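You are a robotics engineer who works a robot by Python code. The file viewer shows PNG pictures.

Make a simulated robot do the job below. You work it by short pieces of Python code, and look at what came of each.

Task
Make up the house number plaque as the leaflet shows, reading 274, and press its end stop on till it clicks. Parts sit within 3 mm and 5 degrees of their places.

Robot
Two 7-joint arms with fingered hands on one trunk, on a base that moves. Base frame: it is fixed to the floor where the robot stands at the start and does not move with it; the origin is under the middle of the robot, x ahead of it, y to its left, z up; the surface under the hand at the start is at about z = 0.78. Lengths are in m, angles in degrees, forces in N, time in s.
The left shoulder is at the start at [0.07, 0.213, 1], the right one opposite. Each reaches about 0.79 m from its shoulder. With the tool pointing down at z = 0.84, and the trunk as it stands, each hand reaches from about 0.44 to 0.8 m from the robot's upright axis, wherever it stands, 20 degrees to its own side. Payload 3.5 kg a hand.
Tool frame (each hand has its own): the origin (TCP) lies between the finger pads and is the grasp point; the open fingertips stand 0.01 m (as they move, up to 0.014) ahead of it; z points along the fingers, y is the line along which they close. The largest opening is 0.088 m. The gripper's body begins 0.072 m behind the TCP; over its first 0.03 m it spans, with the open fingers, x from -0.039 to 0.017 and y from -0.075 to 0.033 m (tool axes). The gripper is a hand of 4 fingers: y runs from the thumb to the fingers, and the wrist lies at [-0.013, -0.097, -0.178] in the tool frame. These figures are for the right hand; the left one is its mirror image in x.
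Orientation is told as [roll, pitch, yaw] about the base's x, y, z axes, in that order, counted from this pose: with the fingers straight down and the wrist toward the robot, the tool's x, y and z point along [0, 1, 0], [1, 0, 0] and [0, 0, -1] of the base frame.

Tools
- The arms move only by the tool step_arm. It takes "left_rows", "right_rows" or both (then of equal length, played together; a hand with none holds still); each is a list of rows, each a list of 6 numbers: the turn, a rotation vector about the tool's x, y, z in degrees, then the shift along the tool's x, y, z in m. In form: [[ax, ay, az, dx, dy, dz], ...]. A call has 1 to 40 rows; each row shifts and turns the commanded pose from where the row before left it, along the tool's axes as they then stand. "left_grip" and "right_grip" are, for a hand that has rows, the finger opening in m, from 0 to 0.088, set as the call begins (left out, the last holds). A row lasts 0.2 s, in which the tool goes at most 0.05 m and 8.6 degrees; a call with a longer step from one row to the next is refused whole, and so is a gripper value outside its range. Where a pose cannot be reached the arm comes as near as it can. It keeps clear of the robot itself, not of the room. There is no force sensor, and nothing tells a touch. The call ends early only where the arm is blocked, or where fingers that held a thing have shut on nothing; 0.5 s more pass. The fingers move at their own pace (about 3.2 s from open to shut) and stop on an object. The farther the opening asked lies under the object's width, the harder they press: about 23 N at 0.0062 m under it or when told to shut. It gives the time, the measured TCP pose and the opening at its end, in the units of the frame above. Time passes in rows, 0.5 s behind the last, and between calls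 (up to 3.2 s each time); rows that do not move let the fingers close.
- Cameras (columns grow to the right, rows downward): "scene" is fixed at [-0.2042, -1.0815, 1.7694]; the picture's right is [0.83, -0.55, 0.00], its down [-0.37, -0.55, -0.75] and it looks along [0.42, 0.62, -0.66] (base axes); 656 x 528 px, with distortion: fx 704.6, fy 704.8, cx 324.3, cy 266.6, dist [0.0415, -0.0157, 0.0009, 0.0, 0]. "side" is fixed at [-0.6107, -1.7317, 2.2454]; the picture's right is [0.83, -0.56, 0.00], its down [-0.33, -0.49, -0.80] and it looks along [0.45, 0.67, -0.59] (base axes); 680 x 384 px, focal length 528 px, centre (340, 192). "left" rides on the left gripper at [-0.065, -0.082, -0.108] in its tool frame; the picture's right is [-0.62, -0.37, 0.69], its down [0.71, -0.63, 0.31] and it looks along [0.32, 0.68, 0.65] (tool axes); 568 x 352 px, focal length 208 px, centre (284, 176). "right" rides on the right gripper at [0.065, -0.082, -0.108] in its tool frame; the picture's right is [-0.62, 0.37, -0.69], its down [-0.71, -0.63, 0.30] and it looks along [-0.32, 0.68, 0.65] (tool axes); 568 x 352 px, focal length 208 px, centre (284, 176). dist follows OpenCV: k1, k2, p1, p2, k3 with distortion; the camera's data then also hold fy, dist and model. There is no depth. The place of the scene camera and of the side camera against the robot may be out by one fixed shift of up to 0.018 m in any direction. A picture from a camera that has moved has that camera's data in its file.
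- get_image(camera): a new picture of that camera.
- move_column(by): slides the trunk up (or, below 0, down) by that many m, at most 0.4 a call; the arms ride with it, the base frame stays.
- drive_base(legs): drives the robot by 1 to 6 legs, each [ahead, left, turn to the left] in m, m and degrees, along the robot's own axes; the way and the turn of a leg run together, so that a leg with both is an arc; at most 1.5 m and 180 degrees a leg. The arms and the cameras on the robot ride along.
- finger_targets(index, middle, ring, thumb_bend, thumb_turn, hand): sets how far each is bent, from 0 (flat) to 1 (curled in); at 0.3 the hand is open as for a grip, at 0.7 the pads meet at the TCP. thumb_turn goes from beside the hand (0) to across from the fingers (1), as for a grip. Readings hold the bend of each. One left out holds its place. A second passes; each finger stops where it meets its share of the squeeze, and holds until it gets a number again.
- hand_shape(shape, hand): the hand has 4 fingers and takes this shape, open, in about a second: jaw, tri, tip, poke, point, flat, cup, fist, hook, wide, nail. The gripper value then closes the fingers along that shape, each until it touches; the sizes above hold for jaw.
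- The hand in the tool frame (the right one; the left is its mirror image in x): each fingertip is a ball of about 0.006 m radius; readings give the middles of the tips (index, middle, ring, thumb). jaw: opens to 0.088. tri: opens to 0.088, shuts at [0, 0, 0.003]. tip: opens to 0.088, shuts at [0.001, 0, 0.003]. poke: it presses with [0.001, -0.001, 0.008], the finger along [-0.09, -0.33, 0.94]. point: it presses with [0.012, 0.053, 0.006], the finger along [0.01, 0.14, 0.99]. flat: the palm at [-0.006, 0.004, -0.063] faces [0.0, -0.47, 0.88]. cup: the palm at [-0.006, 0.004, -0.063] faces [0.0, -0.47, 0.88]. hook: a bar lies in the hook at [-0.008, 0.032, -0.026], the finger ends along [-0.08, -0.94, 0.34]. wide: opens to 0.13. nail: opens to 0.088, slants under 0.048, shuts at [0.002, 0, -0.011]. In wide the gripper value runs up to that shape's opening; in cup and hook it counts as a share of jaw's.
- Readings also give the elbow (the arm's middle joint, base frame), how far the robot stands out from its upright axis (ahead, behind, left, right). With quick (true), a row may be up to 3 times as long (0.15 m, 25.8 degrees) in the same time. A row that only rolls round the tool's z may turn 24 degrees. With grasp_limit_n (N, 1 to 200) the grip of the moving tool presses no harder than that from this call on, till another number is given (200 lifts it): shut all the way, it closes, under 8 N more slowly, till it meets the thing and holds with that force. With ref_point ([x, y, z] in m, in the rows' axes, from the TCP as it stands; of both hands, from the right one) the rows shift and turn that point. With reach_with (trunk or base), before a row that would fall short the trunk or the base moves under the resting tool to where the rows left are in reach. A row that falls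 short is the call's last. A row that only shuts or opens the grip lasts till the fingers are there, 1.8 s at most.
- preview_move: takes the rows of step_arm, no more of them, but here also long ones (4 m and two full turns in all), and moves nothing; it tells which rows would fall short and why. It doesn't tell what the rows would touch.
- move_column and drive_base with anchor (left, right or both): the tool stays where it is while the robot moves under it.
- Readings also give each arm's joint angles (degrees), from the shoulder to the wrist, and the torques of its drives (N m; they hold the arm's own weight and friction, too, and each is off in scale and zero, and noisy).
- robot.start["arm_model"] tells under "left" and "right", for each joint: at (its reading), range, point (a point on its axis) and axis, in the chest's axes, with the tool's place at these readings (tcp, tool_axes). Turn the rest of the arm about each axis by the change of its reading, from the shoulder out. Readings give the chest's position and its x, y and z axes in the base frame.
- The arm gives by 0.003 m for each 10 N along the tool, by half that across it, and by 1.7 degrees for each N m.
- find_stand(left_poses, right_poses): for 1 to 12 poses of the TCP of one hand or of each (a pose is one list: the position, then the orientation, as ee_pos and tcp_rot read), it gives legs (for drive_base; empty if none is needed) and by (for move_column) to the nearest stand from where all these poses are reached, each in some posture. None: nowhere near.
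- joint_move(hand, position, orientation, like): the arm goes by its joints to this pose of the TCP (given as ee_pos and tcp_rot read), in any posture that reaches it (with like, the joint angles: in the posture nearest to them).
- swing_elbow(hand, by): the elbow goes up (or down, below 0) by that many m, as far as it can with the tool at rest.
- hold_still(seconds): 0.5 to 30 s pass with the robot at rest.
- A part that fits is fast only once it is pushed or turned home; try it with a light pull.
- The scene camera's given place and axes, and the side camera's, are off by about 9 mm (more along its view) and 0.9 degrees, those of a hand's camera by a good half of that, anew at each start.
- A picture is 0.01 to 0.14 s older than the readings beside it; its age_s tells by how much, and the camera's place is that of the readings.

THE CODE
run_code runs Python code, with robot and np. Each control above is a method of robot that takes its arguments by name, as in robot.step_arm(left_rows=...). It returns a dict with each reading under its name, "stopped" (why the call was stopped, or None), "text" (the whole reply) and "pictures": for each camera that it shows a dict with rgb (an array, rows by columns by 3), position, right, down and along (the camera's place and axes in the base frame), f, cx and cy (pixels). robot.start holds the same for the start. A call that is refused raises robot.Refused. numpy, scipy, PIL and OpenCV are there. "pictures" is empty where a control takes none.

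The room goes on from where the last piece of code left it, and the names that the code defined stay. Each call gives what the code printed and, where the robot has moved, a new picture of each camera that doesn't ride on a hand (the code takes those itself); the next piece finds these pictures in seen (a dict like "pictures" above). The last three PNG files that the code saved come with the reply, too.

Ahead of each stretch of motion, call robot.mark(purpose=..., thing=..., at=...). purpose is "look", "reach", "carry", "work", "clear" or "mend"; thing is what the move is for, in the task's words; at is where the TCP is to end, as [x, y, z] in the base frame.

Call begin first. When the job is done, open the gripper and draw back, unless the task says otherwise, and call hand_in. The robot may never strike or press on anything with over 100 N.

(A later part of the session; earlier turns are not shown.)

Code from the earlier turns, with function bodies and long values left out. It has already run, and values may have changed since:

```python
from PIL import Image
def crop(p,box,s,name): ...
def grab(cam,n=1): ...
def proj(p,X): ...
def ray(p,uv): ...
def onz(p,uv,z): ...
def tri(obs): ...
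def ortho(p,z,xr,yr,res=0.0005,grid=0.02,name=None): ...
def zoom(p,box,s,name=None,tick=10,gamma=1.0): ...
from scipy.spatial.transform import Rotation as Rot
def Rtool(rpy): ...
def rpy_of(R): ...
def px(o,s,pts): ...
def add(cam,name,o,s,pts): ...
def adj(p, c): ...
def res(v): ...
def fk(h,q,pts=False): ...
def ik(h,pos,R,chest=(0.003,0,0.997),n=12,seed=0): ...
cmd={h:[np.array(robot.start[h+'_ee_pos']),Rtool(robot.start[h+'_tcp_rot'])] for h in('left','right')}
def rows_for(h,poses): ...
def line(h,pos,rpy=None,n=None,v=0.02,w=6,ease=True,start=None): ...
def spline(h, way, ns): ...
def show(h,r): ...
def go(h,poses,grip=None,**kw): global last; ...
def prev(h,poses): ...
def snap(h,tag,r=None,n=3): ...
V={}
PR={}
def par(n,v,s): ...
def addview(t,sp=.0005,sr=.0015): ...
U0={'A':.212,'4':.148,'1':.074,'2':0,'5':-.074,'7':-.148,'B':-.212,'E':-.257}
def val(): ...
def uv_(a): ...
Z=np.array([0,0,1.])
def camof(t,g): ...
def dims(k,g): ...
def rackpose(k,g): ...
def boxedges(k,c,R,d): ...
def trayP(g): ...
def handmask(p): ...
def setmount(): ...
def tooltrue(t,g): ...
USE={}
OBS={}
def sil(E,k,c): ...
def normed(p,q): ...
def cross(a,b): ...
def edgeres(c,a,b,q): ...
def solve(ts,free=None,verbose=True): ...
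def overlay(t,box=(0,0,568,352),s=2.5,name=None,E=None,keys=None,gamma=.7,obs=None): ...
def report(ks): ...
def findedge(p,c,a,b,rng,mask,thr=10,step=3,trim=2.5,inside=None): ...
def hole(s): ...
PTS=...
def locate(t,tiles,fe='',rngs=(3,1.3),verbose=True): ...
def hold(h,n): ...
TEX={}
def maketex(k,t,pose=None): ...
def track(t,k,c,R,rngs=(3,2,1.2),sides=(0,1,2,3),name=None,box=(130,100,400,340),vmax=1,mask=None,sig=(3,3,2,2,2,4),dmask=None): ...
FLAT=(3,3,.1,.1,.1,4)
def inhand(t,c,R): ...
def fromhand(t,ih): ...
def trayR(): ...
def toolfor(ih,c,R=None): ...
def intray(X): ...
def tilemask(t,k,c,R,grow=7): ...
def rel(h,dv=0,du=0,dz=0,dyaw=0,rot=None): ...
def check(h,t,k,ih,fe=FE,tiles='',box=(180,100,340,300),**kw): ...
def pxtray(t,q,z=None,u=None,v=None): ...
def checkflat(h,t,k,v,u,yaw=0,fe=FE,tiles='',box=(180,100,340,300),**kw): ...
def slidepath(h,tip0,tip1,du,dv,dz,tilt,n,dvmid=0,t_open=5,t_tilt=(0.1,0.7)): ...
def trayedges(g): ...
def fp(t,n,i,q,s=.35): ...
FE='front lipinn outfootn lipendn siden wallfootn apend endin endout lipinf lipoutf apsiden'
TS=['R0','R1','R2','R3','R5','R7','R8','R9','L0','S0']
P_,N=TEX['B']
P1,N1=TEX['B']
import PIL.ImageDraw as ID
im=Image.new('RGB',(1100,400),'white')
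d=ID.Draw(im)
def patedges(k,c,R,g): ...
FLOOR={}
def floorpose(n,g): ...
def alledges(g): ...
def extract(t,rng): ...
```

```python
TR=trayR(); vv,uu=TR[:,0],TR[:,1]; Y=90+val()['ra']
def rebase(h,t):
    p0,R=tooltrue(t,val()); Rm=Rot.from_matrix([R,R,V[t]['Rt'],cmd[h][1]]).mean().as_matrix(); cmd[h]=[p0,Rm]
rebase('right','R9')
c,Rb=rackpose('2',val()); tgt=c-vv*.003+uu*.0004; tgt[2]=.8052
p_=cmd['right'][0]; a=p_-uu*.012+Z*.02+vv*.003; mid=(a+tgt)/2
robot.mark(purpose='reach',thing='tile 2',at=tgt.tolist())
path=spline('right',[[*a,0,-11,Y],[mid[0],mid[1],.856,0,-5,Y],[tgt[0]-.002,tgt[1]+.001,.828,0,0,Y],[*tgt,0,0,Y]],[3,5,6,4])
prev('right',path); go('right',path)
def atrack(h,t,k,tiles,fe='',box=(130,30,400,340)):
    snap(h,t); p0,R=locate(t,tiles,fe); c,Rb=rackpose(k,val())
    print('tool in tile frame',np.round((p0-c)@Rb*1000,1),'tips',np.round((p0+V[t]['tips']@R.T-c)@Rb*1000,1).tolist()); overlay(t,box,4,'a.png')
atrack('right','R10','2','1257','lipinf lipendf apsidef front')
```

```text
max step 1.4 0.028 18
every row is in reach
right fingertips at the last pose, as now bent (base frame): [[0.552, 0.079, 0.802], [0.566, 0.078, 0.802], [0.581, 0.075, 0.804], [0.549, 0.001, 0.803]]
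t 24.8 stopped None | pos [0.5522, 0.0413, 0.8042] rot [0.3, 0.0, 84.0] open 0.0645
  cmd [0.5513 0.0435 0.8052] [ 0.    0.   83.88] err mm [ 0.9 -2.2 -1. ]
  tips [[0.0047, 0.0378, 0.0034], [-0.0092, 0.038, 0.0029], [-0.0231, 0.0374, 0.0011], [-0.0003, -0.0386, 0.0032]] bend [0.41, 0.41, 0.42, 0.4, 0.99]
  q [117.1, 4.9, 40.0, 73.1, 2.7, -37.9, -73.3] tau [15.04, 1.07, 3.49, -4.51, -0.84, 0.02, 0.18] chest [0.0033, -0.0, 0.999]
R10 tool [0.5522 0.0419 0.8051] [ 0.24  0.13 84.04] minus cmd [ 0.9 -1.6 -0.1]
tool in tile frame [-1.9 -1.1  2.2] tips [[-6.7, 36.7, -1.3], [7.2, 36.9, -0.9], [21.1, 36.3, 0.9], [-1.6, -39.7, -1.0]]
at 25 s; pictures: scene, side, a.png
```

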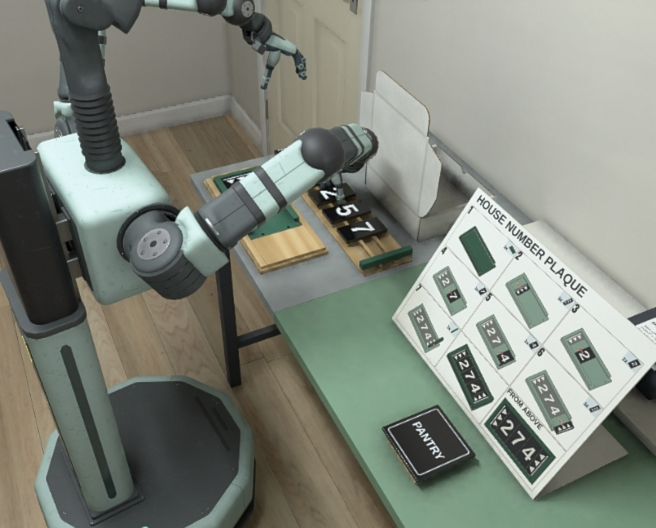

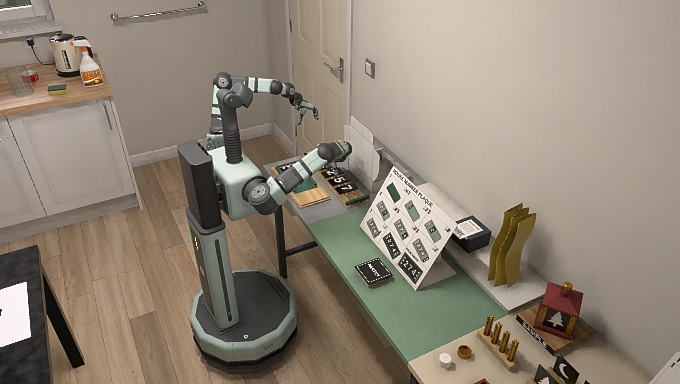

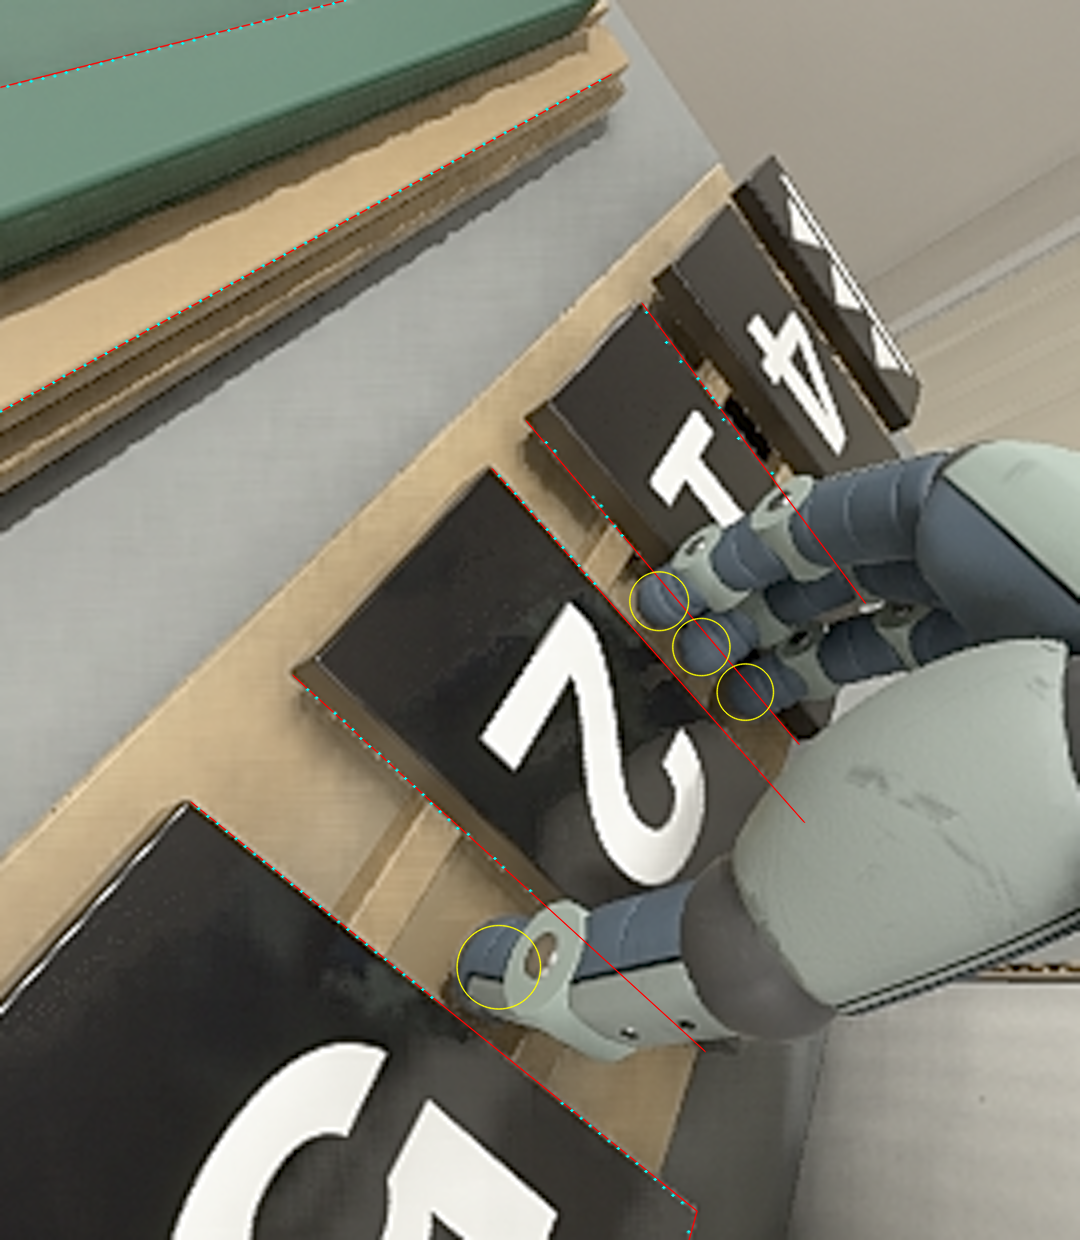

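```python
maketex('2','R1'); track('R10','2',*rackpose('2',val()),sig=FLAT,sides=(1,3)); maketex('2','R10')
ps=[rel('right',0,1.4,-.6)]
go('right',ps*5,grip=0.0,grasp_limit_n=10)
def gripped(h,t,k,tiles,fe='',box=(130,100,400,340)):
    snap(h,t); p0,R=locate(t,tiles,fe); track(t,k,*rackpose(k,val()),sides=(1,3),rngs=(4,3,2,1.2)); c,Rb=track(t,k,*rackpose(k,val()),sig=FLAT,sides=(1,3),name='a.png',box=box,rngs=(4,3,2,1.2))
    print('tool in tile frame',np.round((p0-c)@Rb*1000,1),'tips',np.round((p0+V[t]['tips']@R.T-c)@Rb*1000,1).tolist()); return inhand(t,c,Rb)
ih=gripped('right','R11','2','157','lipinf lipendf apsidef front')
```

```text
R10 2 centre [0.5542 0.0427 0.803 ] euler [ 0.   -0.02 -6.23] d [-0.02 -0.13  0.06  0.   -0.02 -0.21  0.06] sd [0.08 0.09 0.09 0.1  0.09 0.17] med 0.36 156
t 26.2 stopped None | pos [0.5528, 0.0433, 0.8045] rot [0.3, 0.0, 84.0] open 0.0447
  cmd [0.5514 0.0449 0.8046] [ 0.    0.   83.88] err mm [ 1.4 -1.6 -0.1]
  tips [[0.0049, 0.027, 0.0029], [-0.0087, 0.0274, 0.0031], [-0.0244, 0.026, 0.0014], [0.001, -0.0309, 0.0032]] bend [0.51, 0.51, 0.52, 0.49, 0.99]
  q [116.9, 4.6, 40.0, 72.8, 2.7, -37.9, -73.2] tau [15.29, 1.91, 3.8, -3.93, -1.05, 0.19, 0.14] chest [0.0033, -0.0, 0.999]
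R11 tool [0.5526 0.0436 0.8046] [ 0.23  0.16 83.98] minus cmd [ 1.2 -1.3 -0. ]
R11 2 centre [0.5535 0.0413 0.8037] euler [-0.05  0.26 -7.99] d [-0.71 -1.56  0.79 -0.04  0.26 -1.97  0.05] sd [0.23 0.24 0.36 0.47 0.3  0.2 ] med 0.13 129
R11 2 centre [0.554  0.0417 0.803 ] euler [ 0.04  0.   -8.06] d [-0.26 -1.13  0.08  0.04  0.   -2.04  0.03] sd [0.08 0.09 0.09 0.1  0.09 0.16] med 0.28 129
tool in tile frame [-1.6  1.7  1.6] tips [[-7.4, 28.5, -1.4], [6.1, 29.4, -1.6], [21.9, 28.6, -0.0], [-1.5, -29.2, -1.5]]
at 26 s; pictures: scene, side, a.png
```

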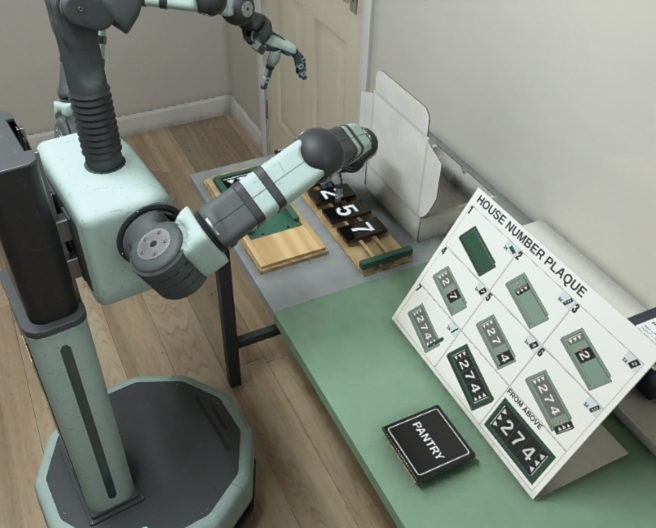

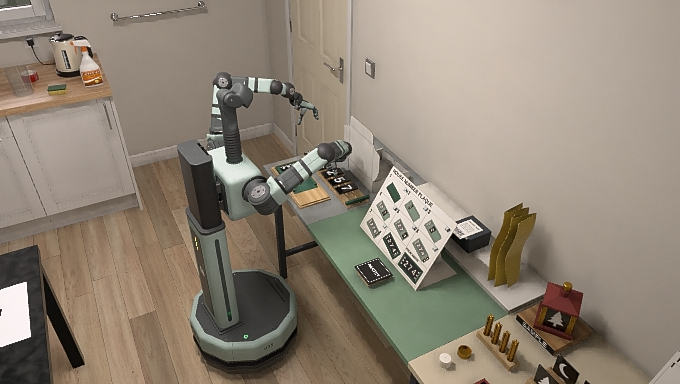

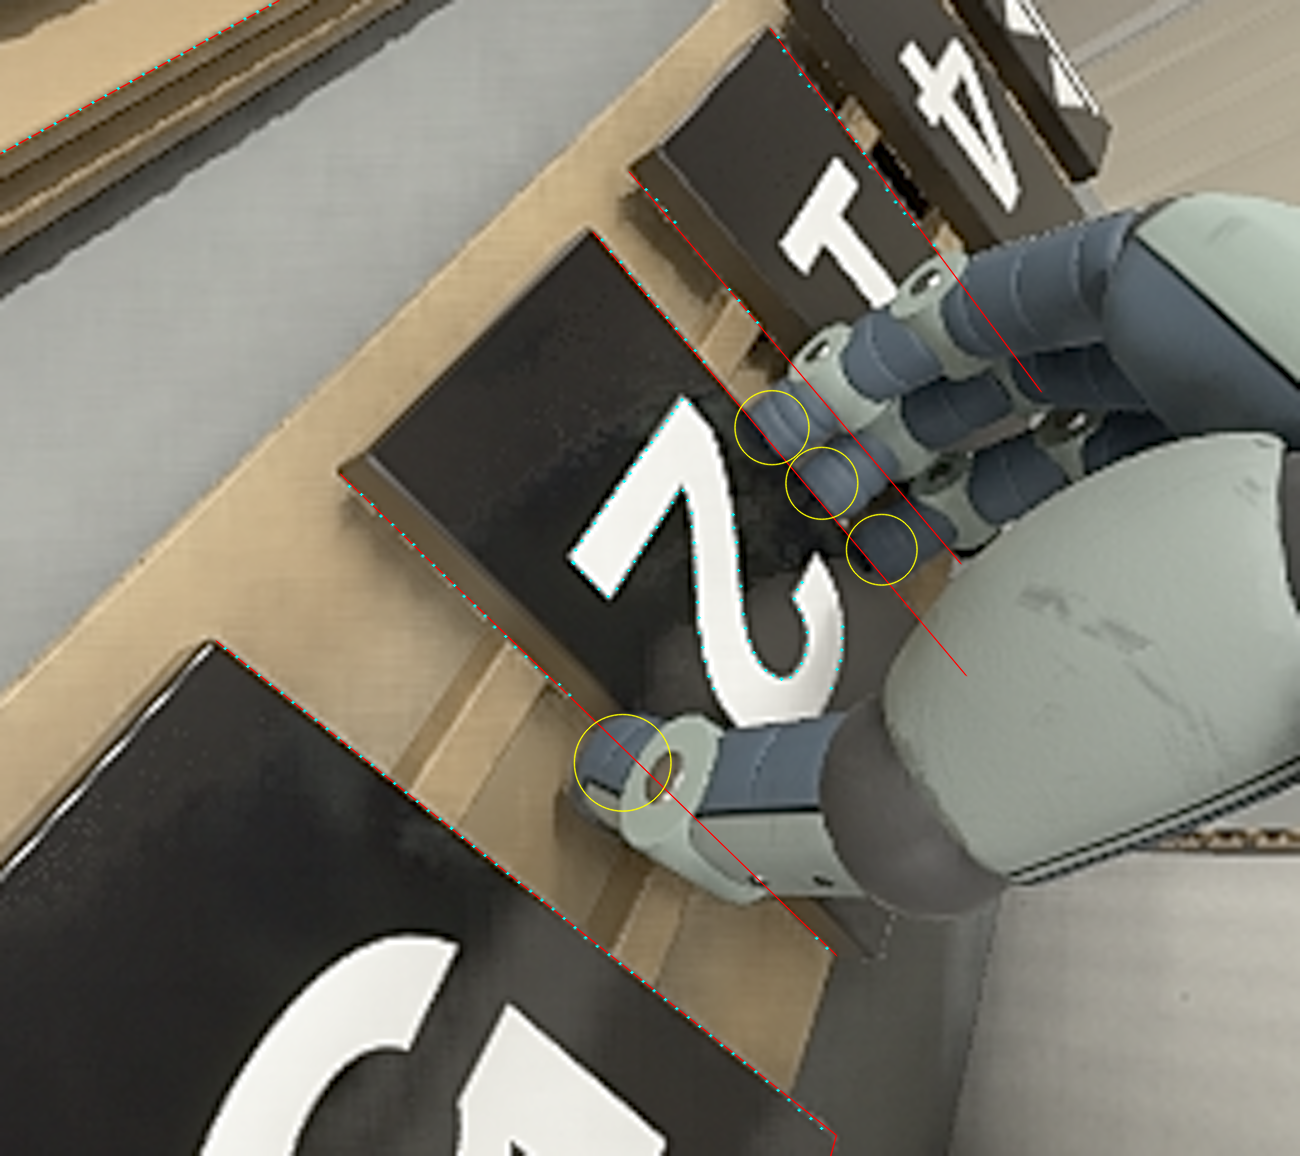

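```python
def carry(h,t,ih,u,thing,dz=1.2,off=(0,0,0),ns=(3,6,6,4),top=.848):
    rebase(h,t); pt,Rt=toolfor(ih,trayP(val())(u*.001,0,.008+dz*.001)); pt=pt+np.array(off)*.001; e=rpy_of(Rt); p_=cmd[h][0]; e0=rpy_of(cmd[h][1]); mid=(p_+pt)/2
    robot.mark(purpose='carry',thing=thing,at=pt.tolist()); pre=pt-uu*.007+vv*.006+Z*.019
    path=spline(h,[[p_[0],p_[1],p_[2]+.017,*e0],[mid[0],mid[1],top,*((e0+e)/2)],[*pre,*e],[*pt,*e]],ns); return go(h,path)
carry('right','R11',ih,-17,'tile 2',off=(.7,-.7,0))
FE='front lipinn outfootn lipendn wallfootn apend endin endout apsiden'
def locate(t,tiles,fe='',rngs=(4,2.5,1.2),verbose=True):
    addview(t,.0007,.002); USE[t]=(tiles,fe)
    for rng in rngs: extract(t,rng); solve([t],[f'{t}_{i}' for i in range(6)],verbose=False)
    p0,R=tooltrue(t,val()); print(t,'tool',np.round(p0,4),np.round(rpy_of(R),2),'minus cmd',np.round((p0-V[t]['cmd'][0])*1000,1),{k[1]:len(q) for k,q in OBS[t].items() if k[0]=='F'}); return p0,R
np.set_printoptions(suppress=True)
c_,R_=check('right','R12','2',ih,fe=FE,box=(30,50,380,340),sides=(1,3))
zoom(V['R12'],(200,115,290,205),12,'b.png',tick=5,gamma=.7);
```

```text
t 30.4 stopped None | pos [0.374, -0.0323, 0.8092] rot [0.0, -0.2, 85.8] open 0.0441
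  cmd [ 0.3734 -0.0312  0.8097] [ 0.22  0.21 86.  ] err mm [ 0.6 -1.1 -0.5]
  tips [[0.0047, 0.0261, 0.003], [-0.0093, 0.0264, 0.0029], [-0.0238, 0.0258, 0.0], [0.0, -0.0333, 0.0031]] bend [0.52, 0.52, 0.52, 0.48, 1.0]
  q [136.7, 26.0, 36.4, 126.2, 6.0, -13.4, -77.4] tau [10.01, -0.98, 4.4, -3.19, -1.16, 0.1, 0.16] chest [0.0018, -0.0005, 0.9993]
R12 tool [ 0.3737 -0.0332  0.8085] [ 0.14 -0.13 85.89] minus cmd [ 0.4 -2.  -1.1] {'front': 3, 'lipinn': 32, 'outfootn': 33, 'lipendn': 10, 'wallfootn': 5, 'apend': 67, 'endin': 19, 'endout': 25, 'apsiden': 99}
tips [[-5.8, 8.1, 6.7], [8.2, 8.9, 6.8], [22.7, 8.7, 9.6], [0.9, -51.1, 6.5]]
R12 2 centre [ 0.3747 -0.036   0.808 ] euler [ 0.07  0.51 -4.86] d [-0.35 -0.93  1.08 -0.27  0.59  1.3   0.07] sd [0.22 0.24 0.35 0.46 0.28 0.19] med 0.14 133
centre [  1.1 -20.5   9.1] rot in tray [0.07 0.51 1.19] corners [[50.6, 5.2, 8.7], [51.6, -44.1, 8.6], [-48.4, -46.2, 9.5], [-49.5, 3.1, 9.6]]
at 30 s; pictures: scene, side, a.png, b.png
```

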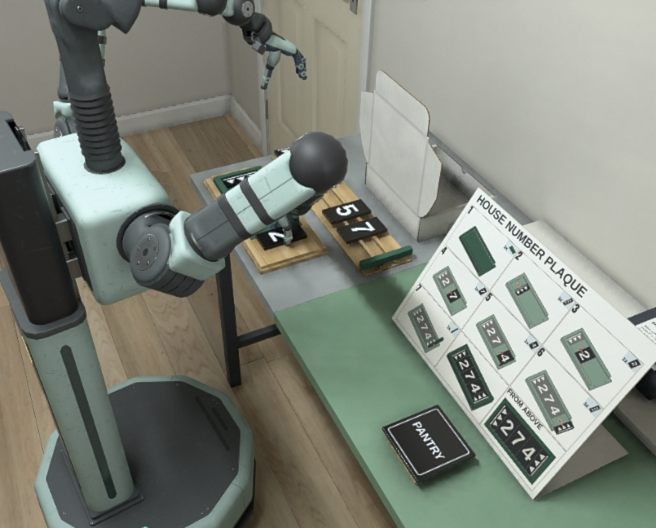

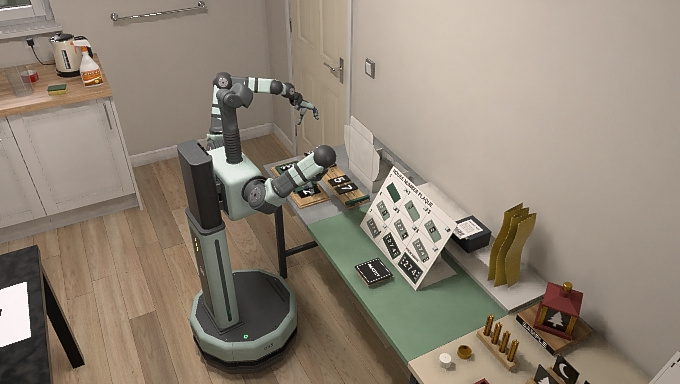

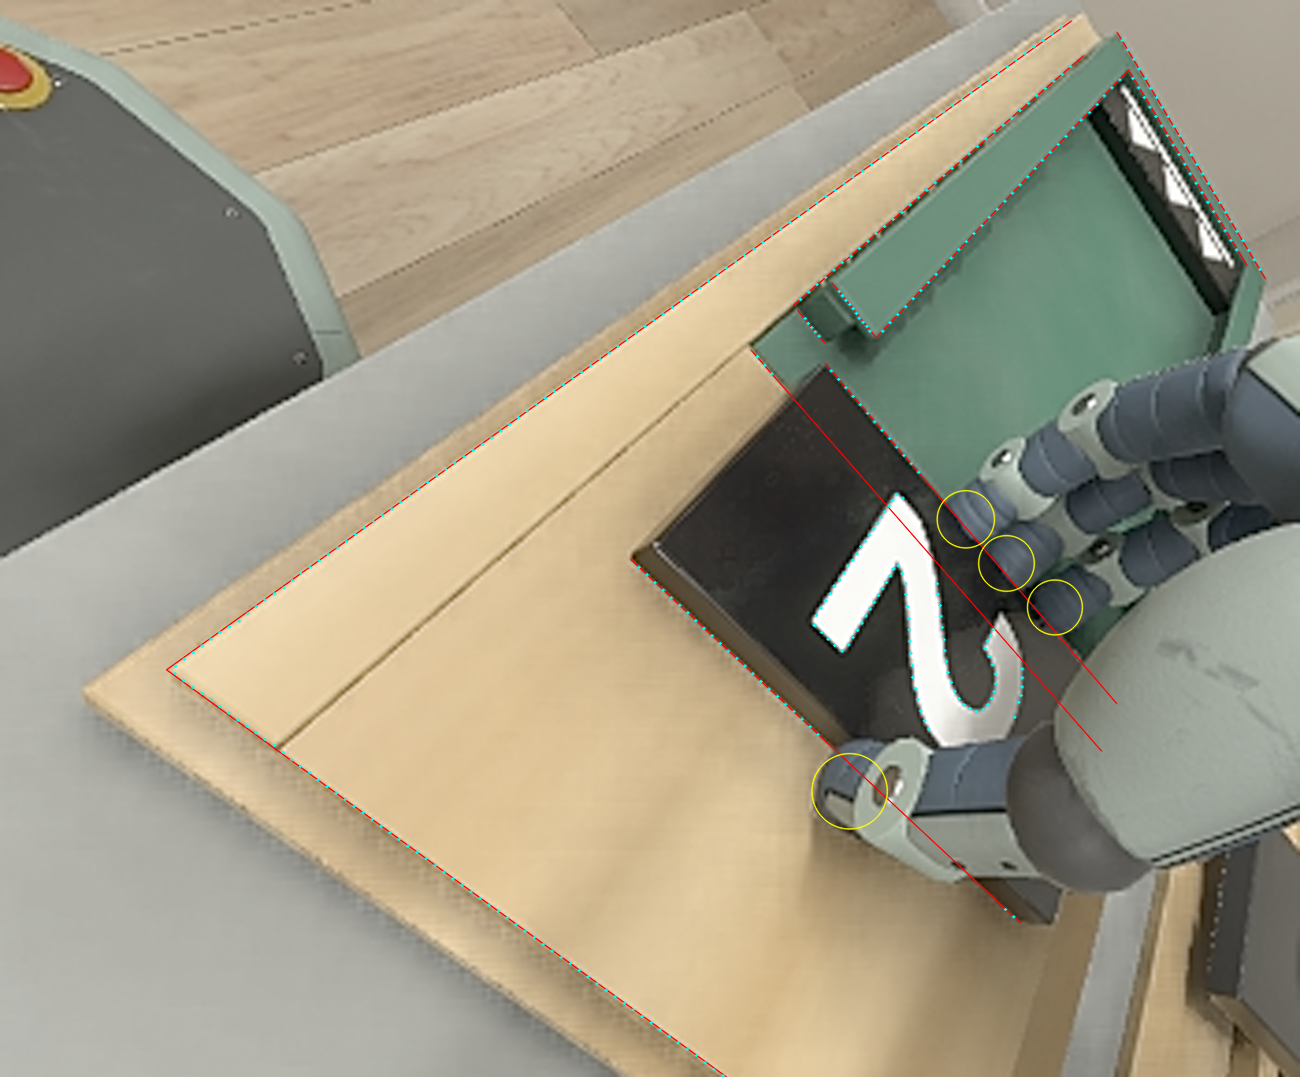

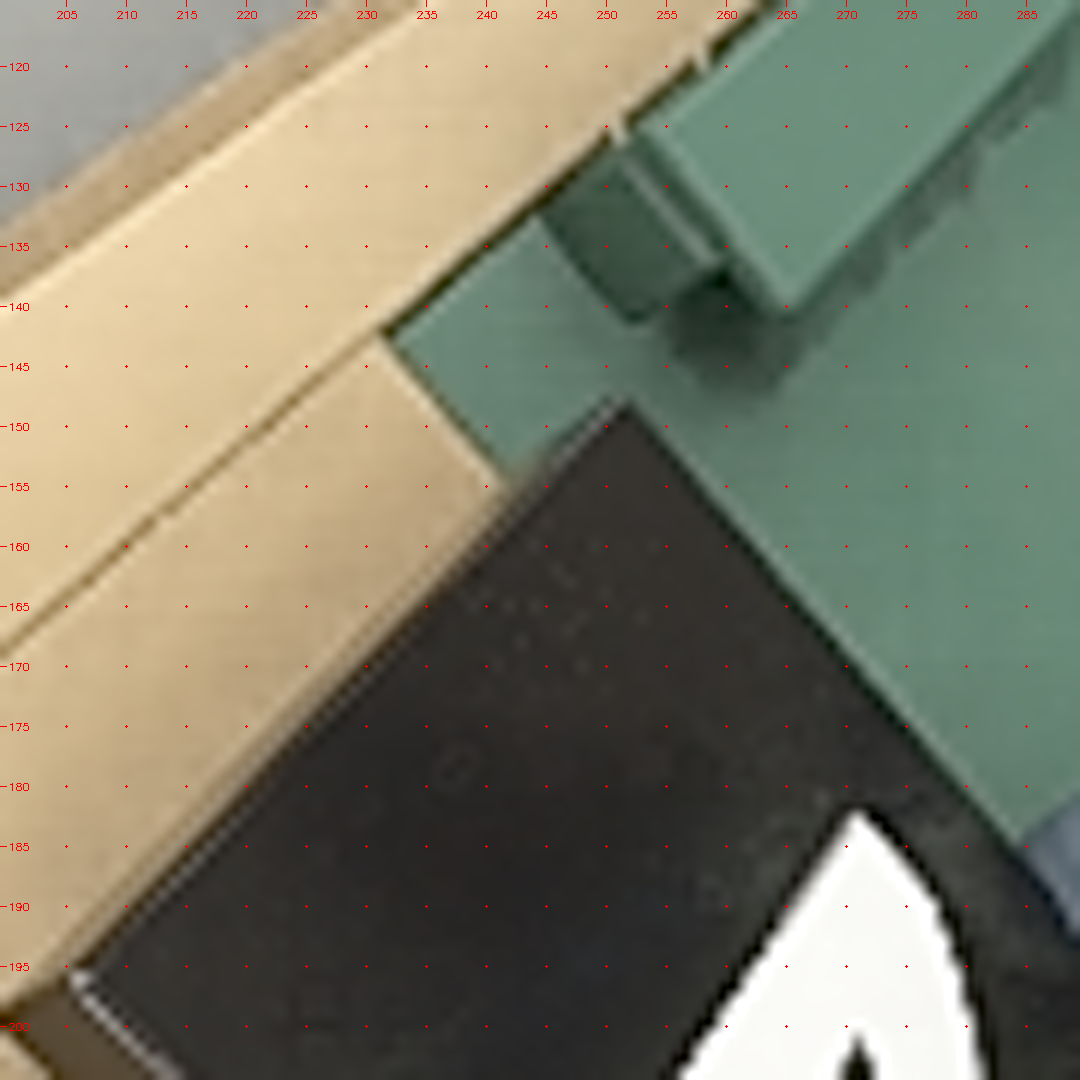

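```python
ro=[0,-.35,0]
ps=[rel('right',-.6,3,-.1,-.6,ro),rel('right',-.9,7,-.2,-1.1,ro),rel('right',-.9,11,-.2,-1.1,ro),rel('right',-.9,15,-.2,-1.1,ro),rel('right',-.9,19,-.2,-1.1,ro)]
robot.mark(purpose='work',thing='tile 2',at=ps[-1][0].tolist())
ih=inhand('R12',c_,R_); go('right',ps)
c_,R_=check('right','R13','2',ih,fe=FE,box=(30,50,380,340),sides=(1,3))
zoom(V['R13'],(200,115,290,205),12,'b.png',tick=5,gamma=.7);
```

```text
t 32.3 stopped None | pos [0.3753, -0.0137, 0.8084] rot [-0.1, -0.1, 84.9] open 0.0441
  cmd [ 0.3745 -0.0122  0.8095] [-0.13  0.22 84.9 ] err mm [ 0.8 -1.5 -1.1]
  tips [[0.0047, 0.0261, 0.003], [-0.0093, 0.0264, 0.0029], [-0.0238, 0.0258, 0.0], [0.0, -0.0333, 0.0031]] bend [0.52, 0.52, 0.52, 0.48, 1.0]
  q [135.7, 22.7, 38.6, 125.0, 6.0, -11.5, -74.0] tau [10.28, 0.45, 3.6, -2.75, -1.02, 0.01, 0.09] chest [0.0018, -0.0003, 0.9993]
R13 tool [ 0.3754 -0.0141  0.8083] [-0.06  0.06 85.  ] minus cmd [ 0.9 -1.9 -1.1] {'front': 4, 'lipinn': 34, 'outfootn': 39, 'lipendn': 4, 'wallfootn': 6, 'apend': 32, 'endin': 20, 'endout': 26, 'apsiden': 125}
tips [[-5.7, 27.3, 6.4], [8.3, 27.9, 6.5], [22.8, 27.5, 9.4], [0.1, -32.0, 6.4]]
R13 2 centre [ 0.3764 -0.0171  0.808 ] euler [ 0.07  0.43 -5.58] d [ 0.01 -0.22  0.12  0.19  0.12  0.17  0.04] sd [0.23 0.23 0.35 0.46 0.28 0.19] med 0.12 130
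centre [ 0.7 -1.6  9.1] rot in tray [0.07 0.43 0.47] corners [[50.6, 23.5, 8.7], [51.0, -25.9, 8.7], [-49.1, -26.7, 9.4], [-49.5, 22.7, 9.5]]
at 32 s; pictures: scene, side, a.png, b.png
```

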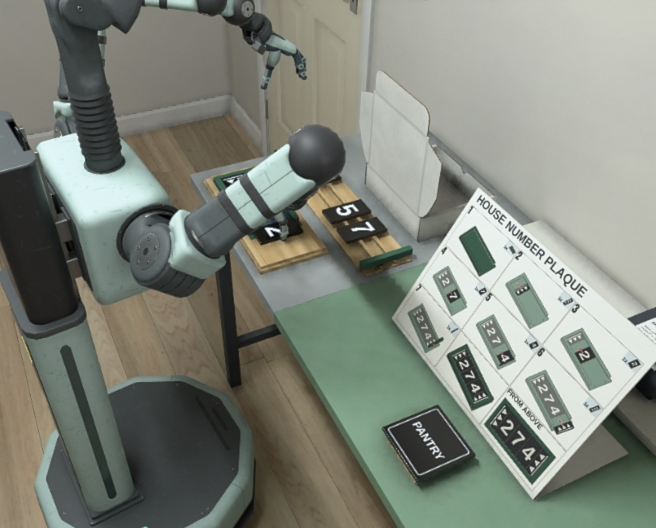

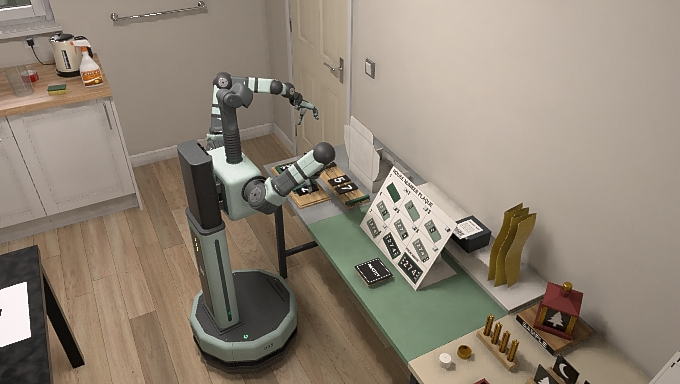

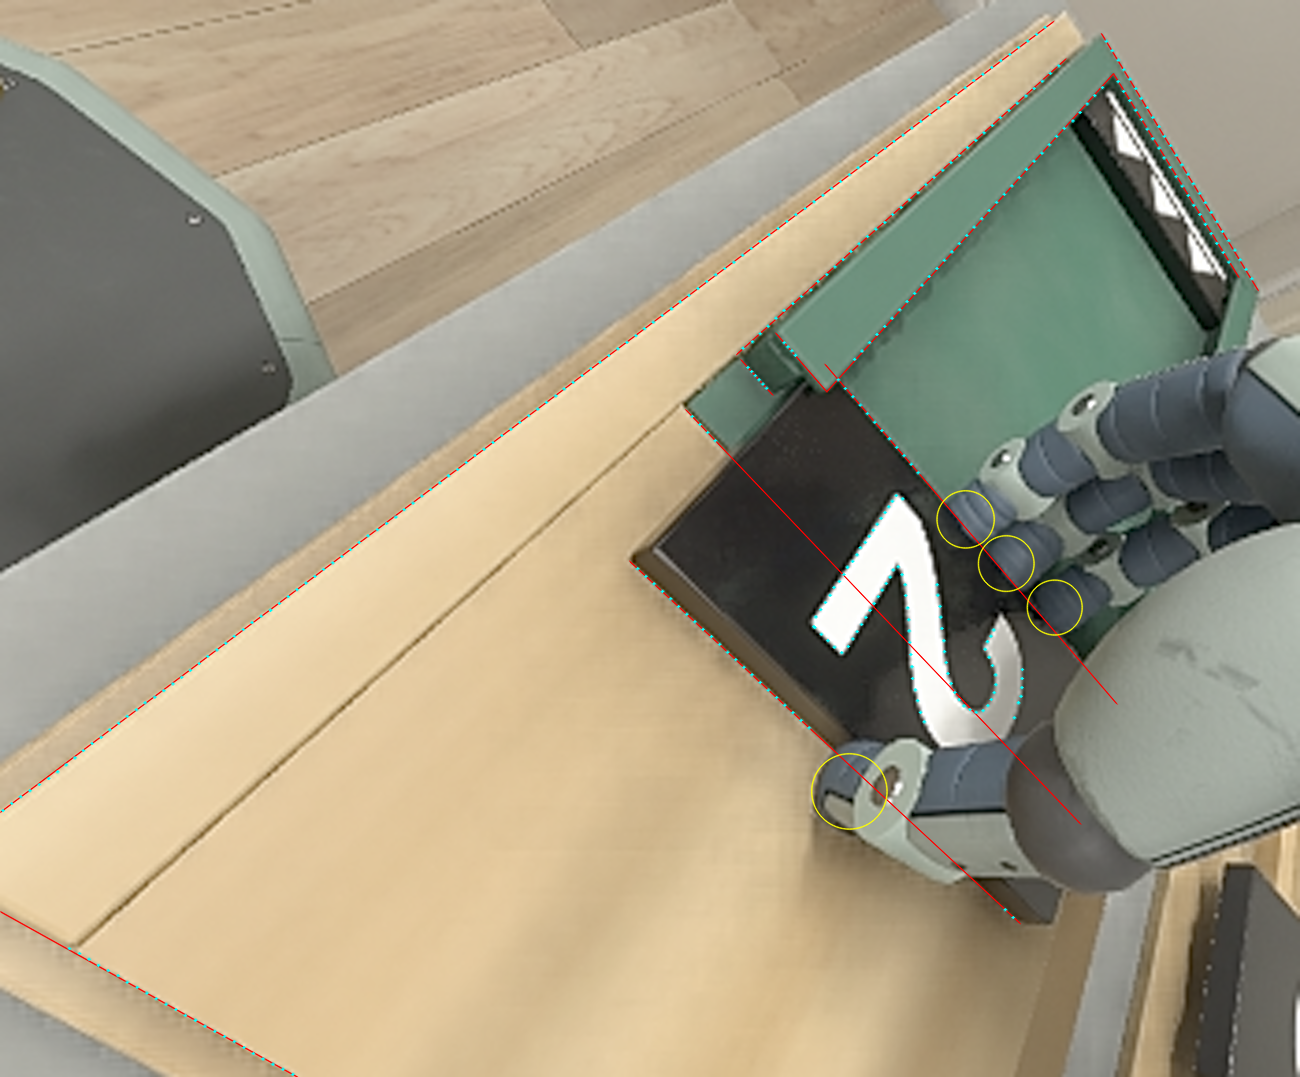

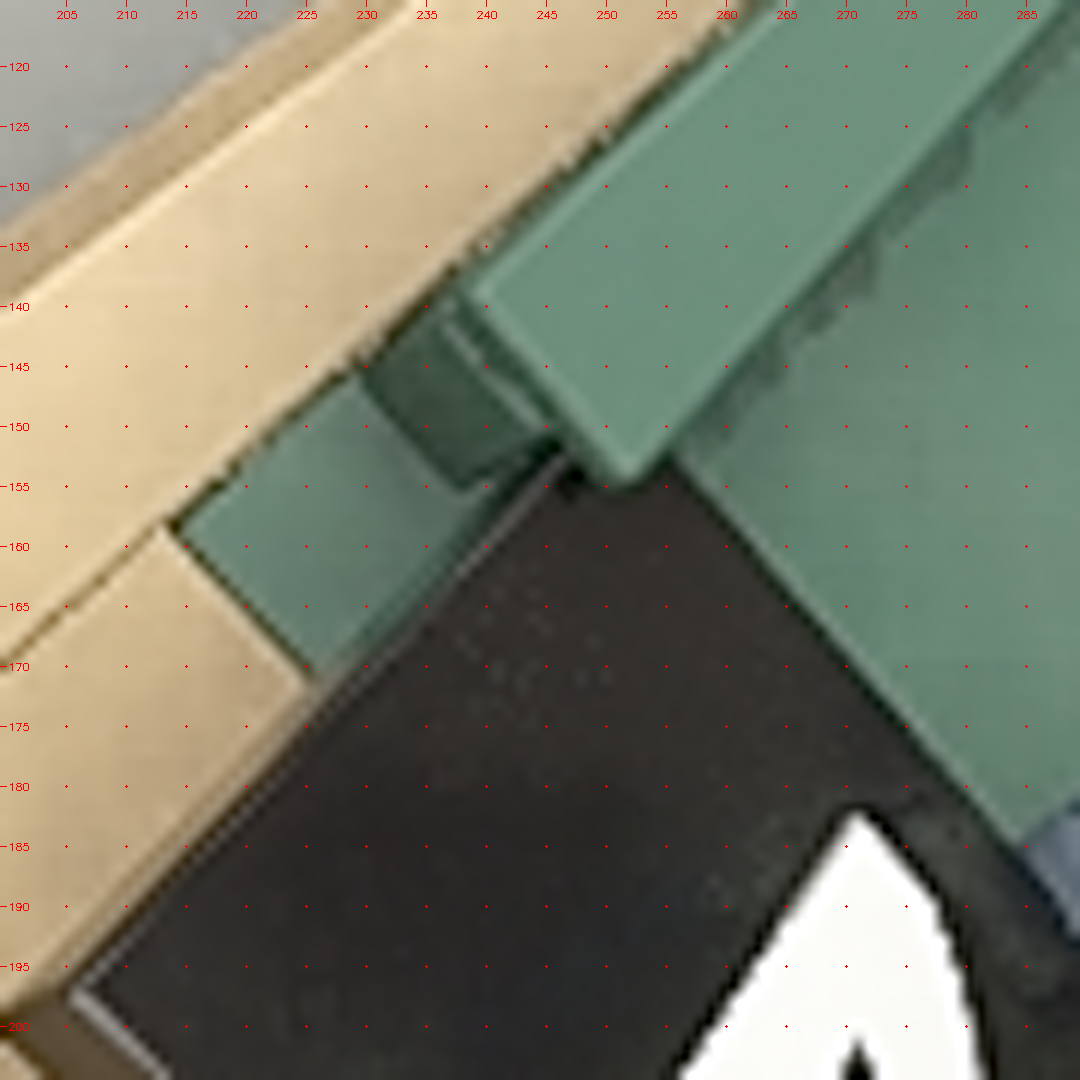

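```python
p0,R=tooltrue('R9',val()); print(intray(p0+V['R9']['tips']@R.T)[3])
path=slidepath('right',V['R13']['tips'][3],np.array([0,-.038,.0025]),174.5,-.5,1.0,11,17,dvmid=-.8,t_open=3,t_tilt=(.2,.75))
robot.mark(purpose='work',thing='tile 2',at=path[-1][0].tolist())
go('right',path,grip=0.063)
c_,R_=checkflat('right','R14','2',.3,174.5,fe='lipinn outfootn endin endout apsiden',box=(100,60,400,330),sides=(1,))
```

```text
[ -4.7 192.1   7.2]
t 36.1 stopped None | pos [0.3929, 0.1638, 0.8174] rot [-0.8, -11.0, 84.8] open 0.0642
  cmd [0.3926 0.1649 0.8171] [ -0.31 -10.78  84.91] err mm [ 0.3 -1.1  0.3]
  tips [[0.0052, 0.036, 0.003], [-0.0095, 0.0368, 0.003], [-0.024, 0.0377, -0.0002], [0.0, -0.0413, 0.002]] bend [0.42, 0.41, 0.41, 0.4, 0.99]
  q [123.1, 1.6, 52.9, 105.3, 2.3, -3.4, -62.3] tau [11.67, 3.22, 4.42, -2.8, -1.36, 0.29, 0.12] chest [0.0033, 0.002, 1.0001]
R14 tool [0.3919 0.1644 0.8165] [ -0.66 -10.94  84.69] minus cmd [-0.7 -0.5 -0.5] {'lipinn': 60, 'outfootn': 101, 'endin': 10, 'endout': 16, 'apsiden': 97}
tips [[-8.6, 216.4, 21.5], [6.1, 217.3, 21.8], [20.6, 217.8, 25.3], [-2.4, 140.4, 7.9]]
R14 2 centre [0.3951 0.1562 0.807 ] euler [ 0.05 -0.04 -6.53] d [ 0.64 -1.81  0.08  0.05 -0.04 -0.48  0.04] sd [0.09 0.12 0.09 0.1  0.09 0.2 ] med 0.28 128
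centre [  1.1 172.8   8.1] rot in tray [ 0.05 -0.04 -0.48] corners [[51.4, 197.0, 8.1], [51.0, 147.7, 8.1], [-49.1, 148.5, 8.0], [-48.7, 197.9, 8.1]]
at 36 s; pictures: scene, side, a.png
```

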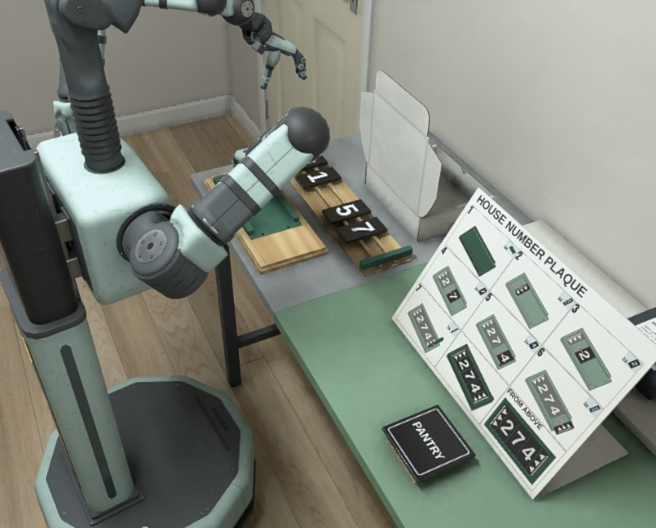

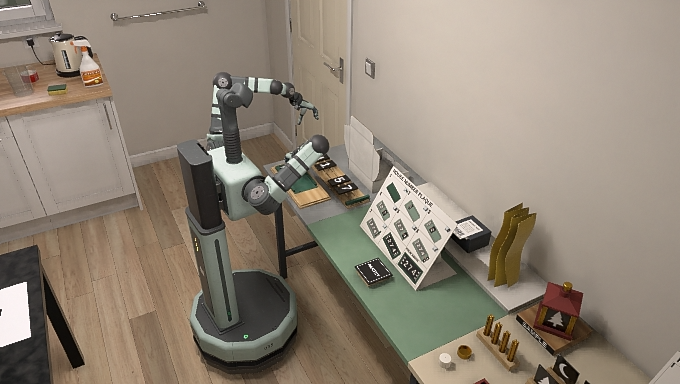

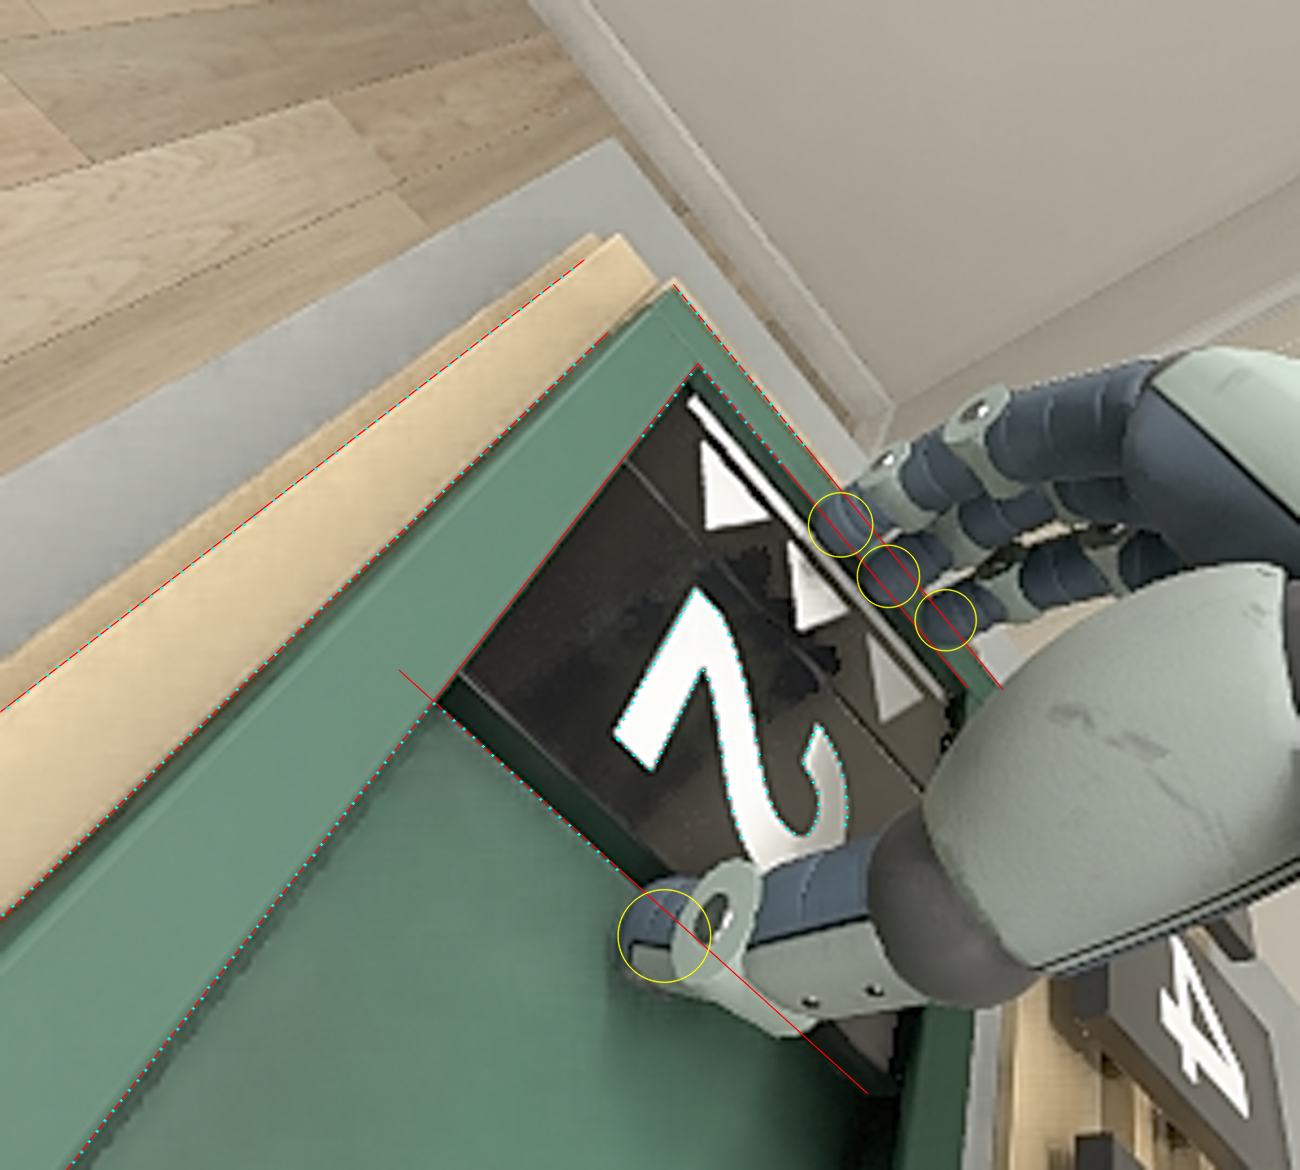

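```python
snap('left','L2');zoom(V['L2'],(408,242,568,352),7,'b.png',gamma=.55)
zoom(V['R14'],(200,130,330,260),9,'c.png',gamma=.55)
rebase('right','R14')
c,Rb=rackpose('7',val()); tgt=c-vv*.003+uu*.002; tgt[2]=.8052
p_=cmd['right'][0]; a=p_-uu*.012+Z*.02+vv*.003; mid=(a+tgt)/2; Y7=Y+1.2
robot.mark(purpose='reach',thing='tile 7',at=tgt.tolist())
path=spline('right',[[*a,0,-10,Y7],[mid[0],mid[1],.856,0,-5,Y7],[tgt[0]-.002,tgt[1]+.001,.828,0,0,Y7],[*tgt,0,0,Y7]],[3,6,6,4])
go('right',path)
atrack('right','R15','7','157E','lipinf lipendf apsidef front')
```

```text
t 40.8 stopped None | pos [0.5374, -0.101, 0.804] rot [0.3, -0.1, 85.3] open 0.062
  cmd [ 0.5352 -0.1007  0.8052] [ 0.    0.   85.08] err mm [ 2.2 -0.3 -1.2]
  tips [[0.0052, 0.036, 0.003], [-0.0087, 0.0373, 0.0026], [-0.024, 0.0377, -0.0002], [0.0001, -0.0391, 0.0022]] bend [0.42, 0.42, 0.41, 0.42, 0.99]
  q [124.0, 23.0, 30.5, 86.1, 0.7, -41.4, -86.4] tau [13.86, -0.71, 4.22, -3.64, -0.95, -0.03, 0.14] chest [0.0034, -0.0007, 0.9991]
R15 tool [ 0.5372 -0.1005  0.8035] [ 0.25 -0.12 85.17] minus cmd [ 1.9  0.1 -1.7] {'lipinf': 26, 'lipendf': 11, 'apsidef': 66, 'front': 22}
tool in tile frame [-1.1  2.4  0.5] tips [[-7.0, 38.2, -2.4], [6.8, 39.8, -2.0], [22.1, 40.5, 0.7], [-0.4, -36.7, -1.7]]
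at 41 s; pictures: scene, side, b.png, c.png, a.png
```

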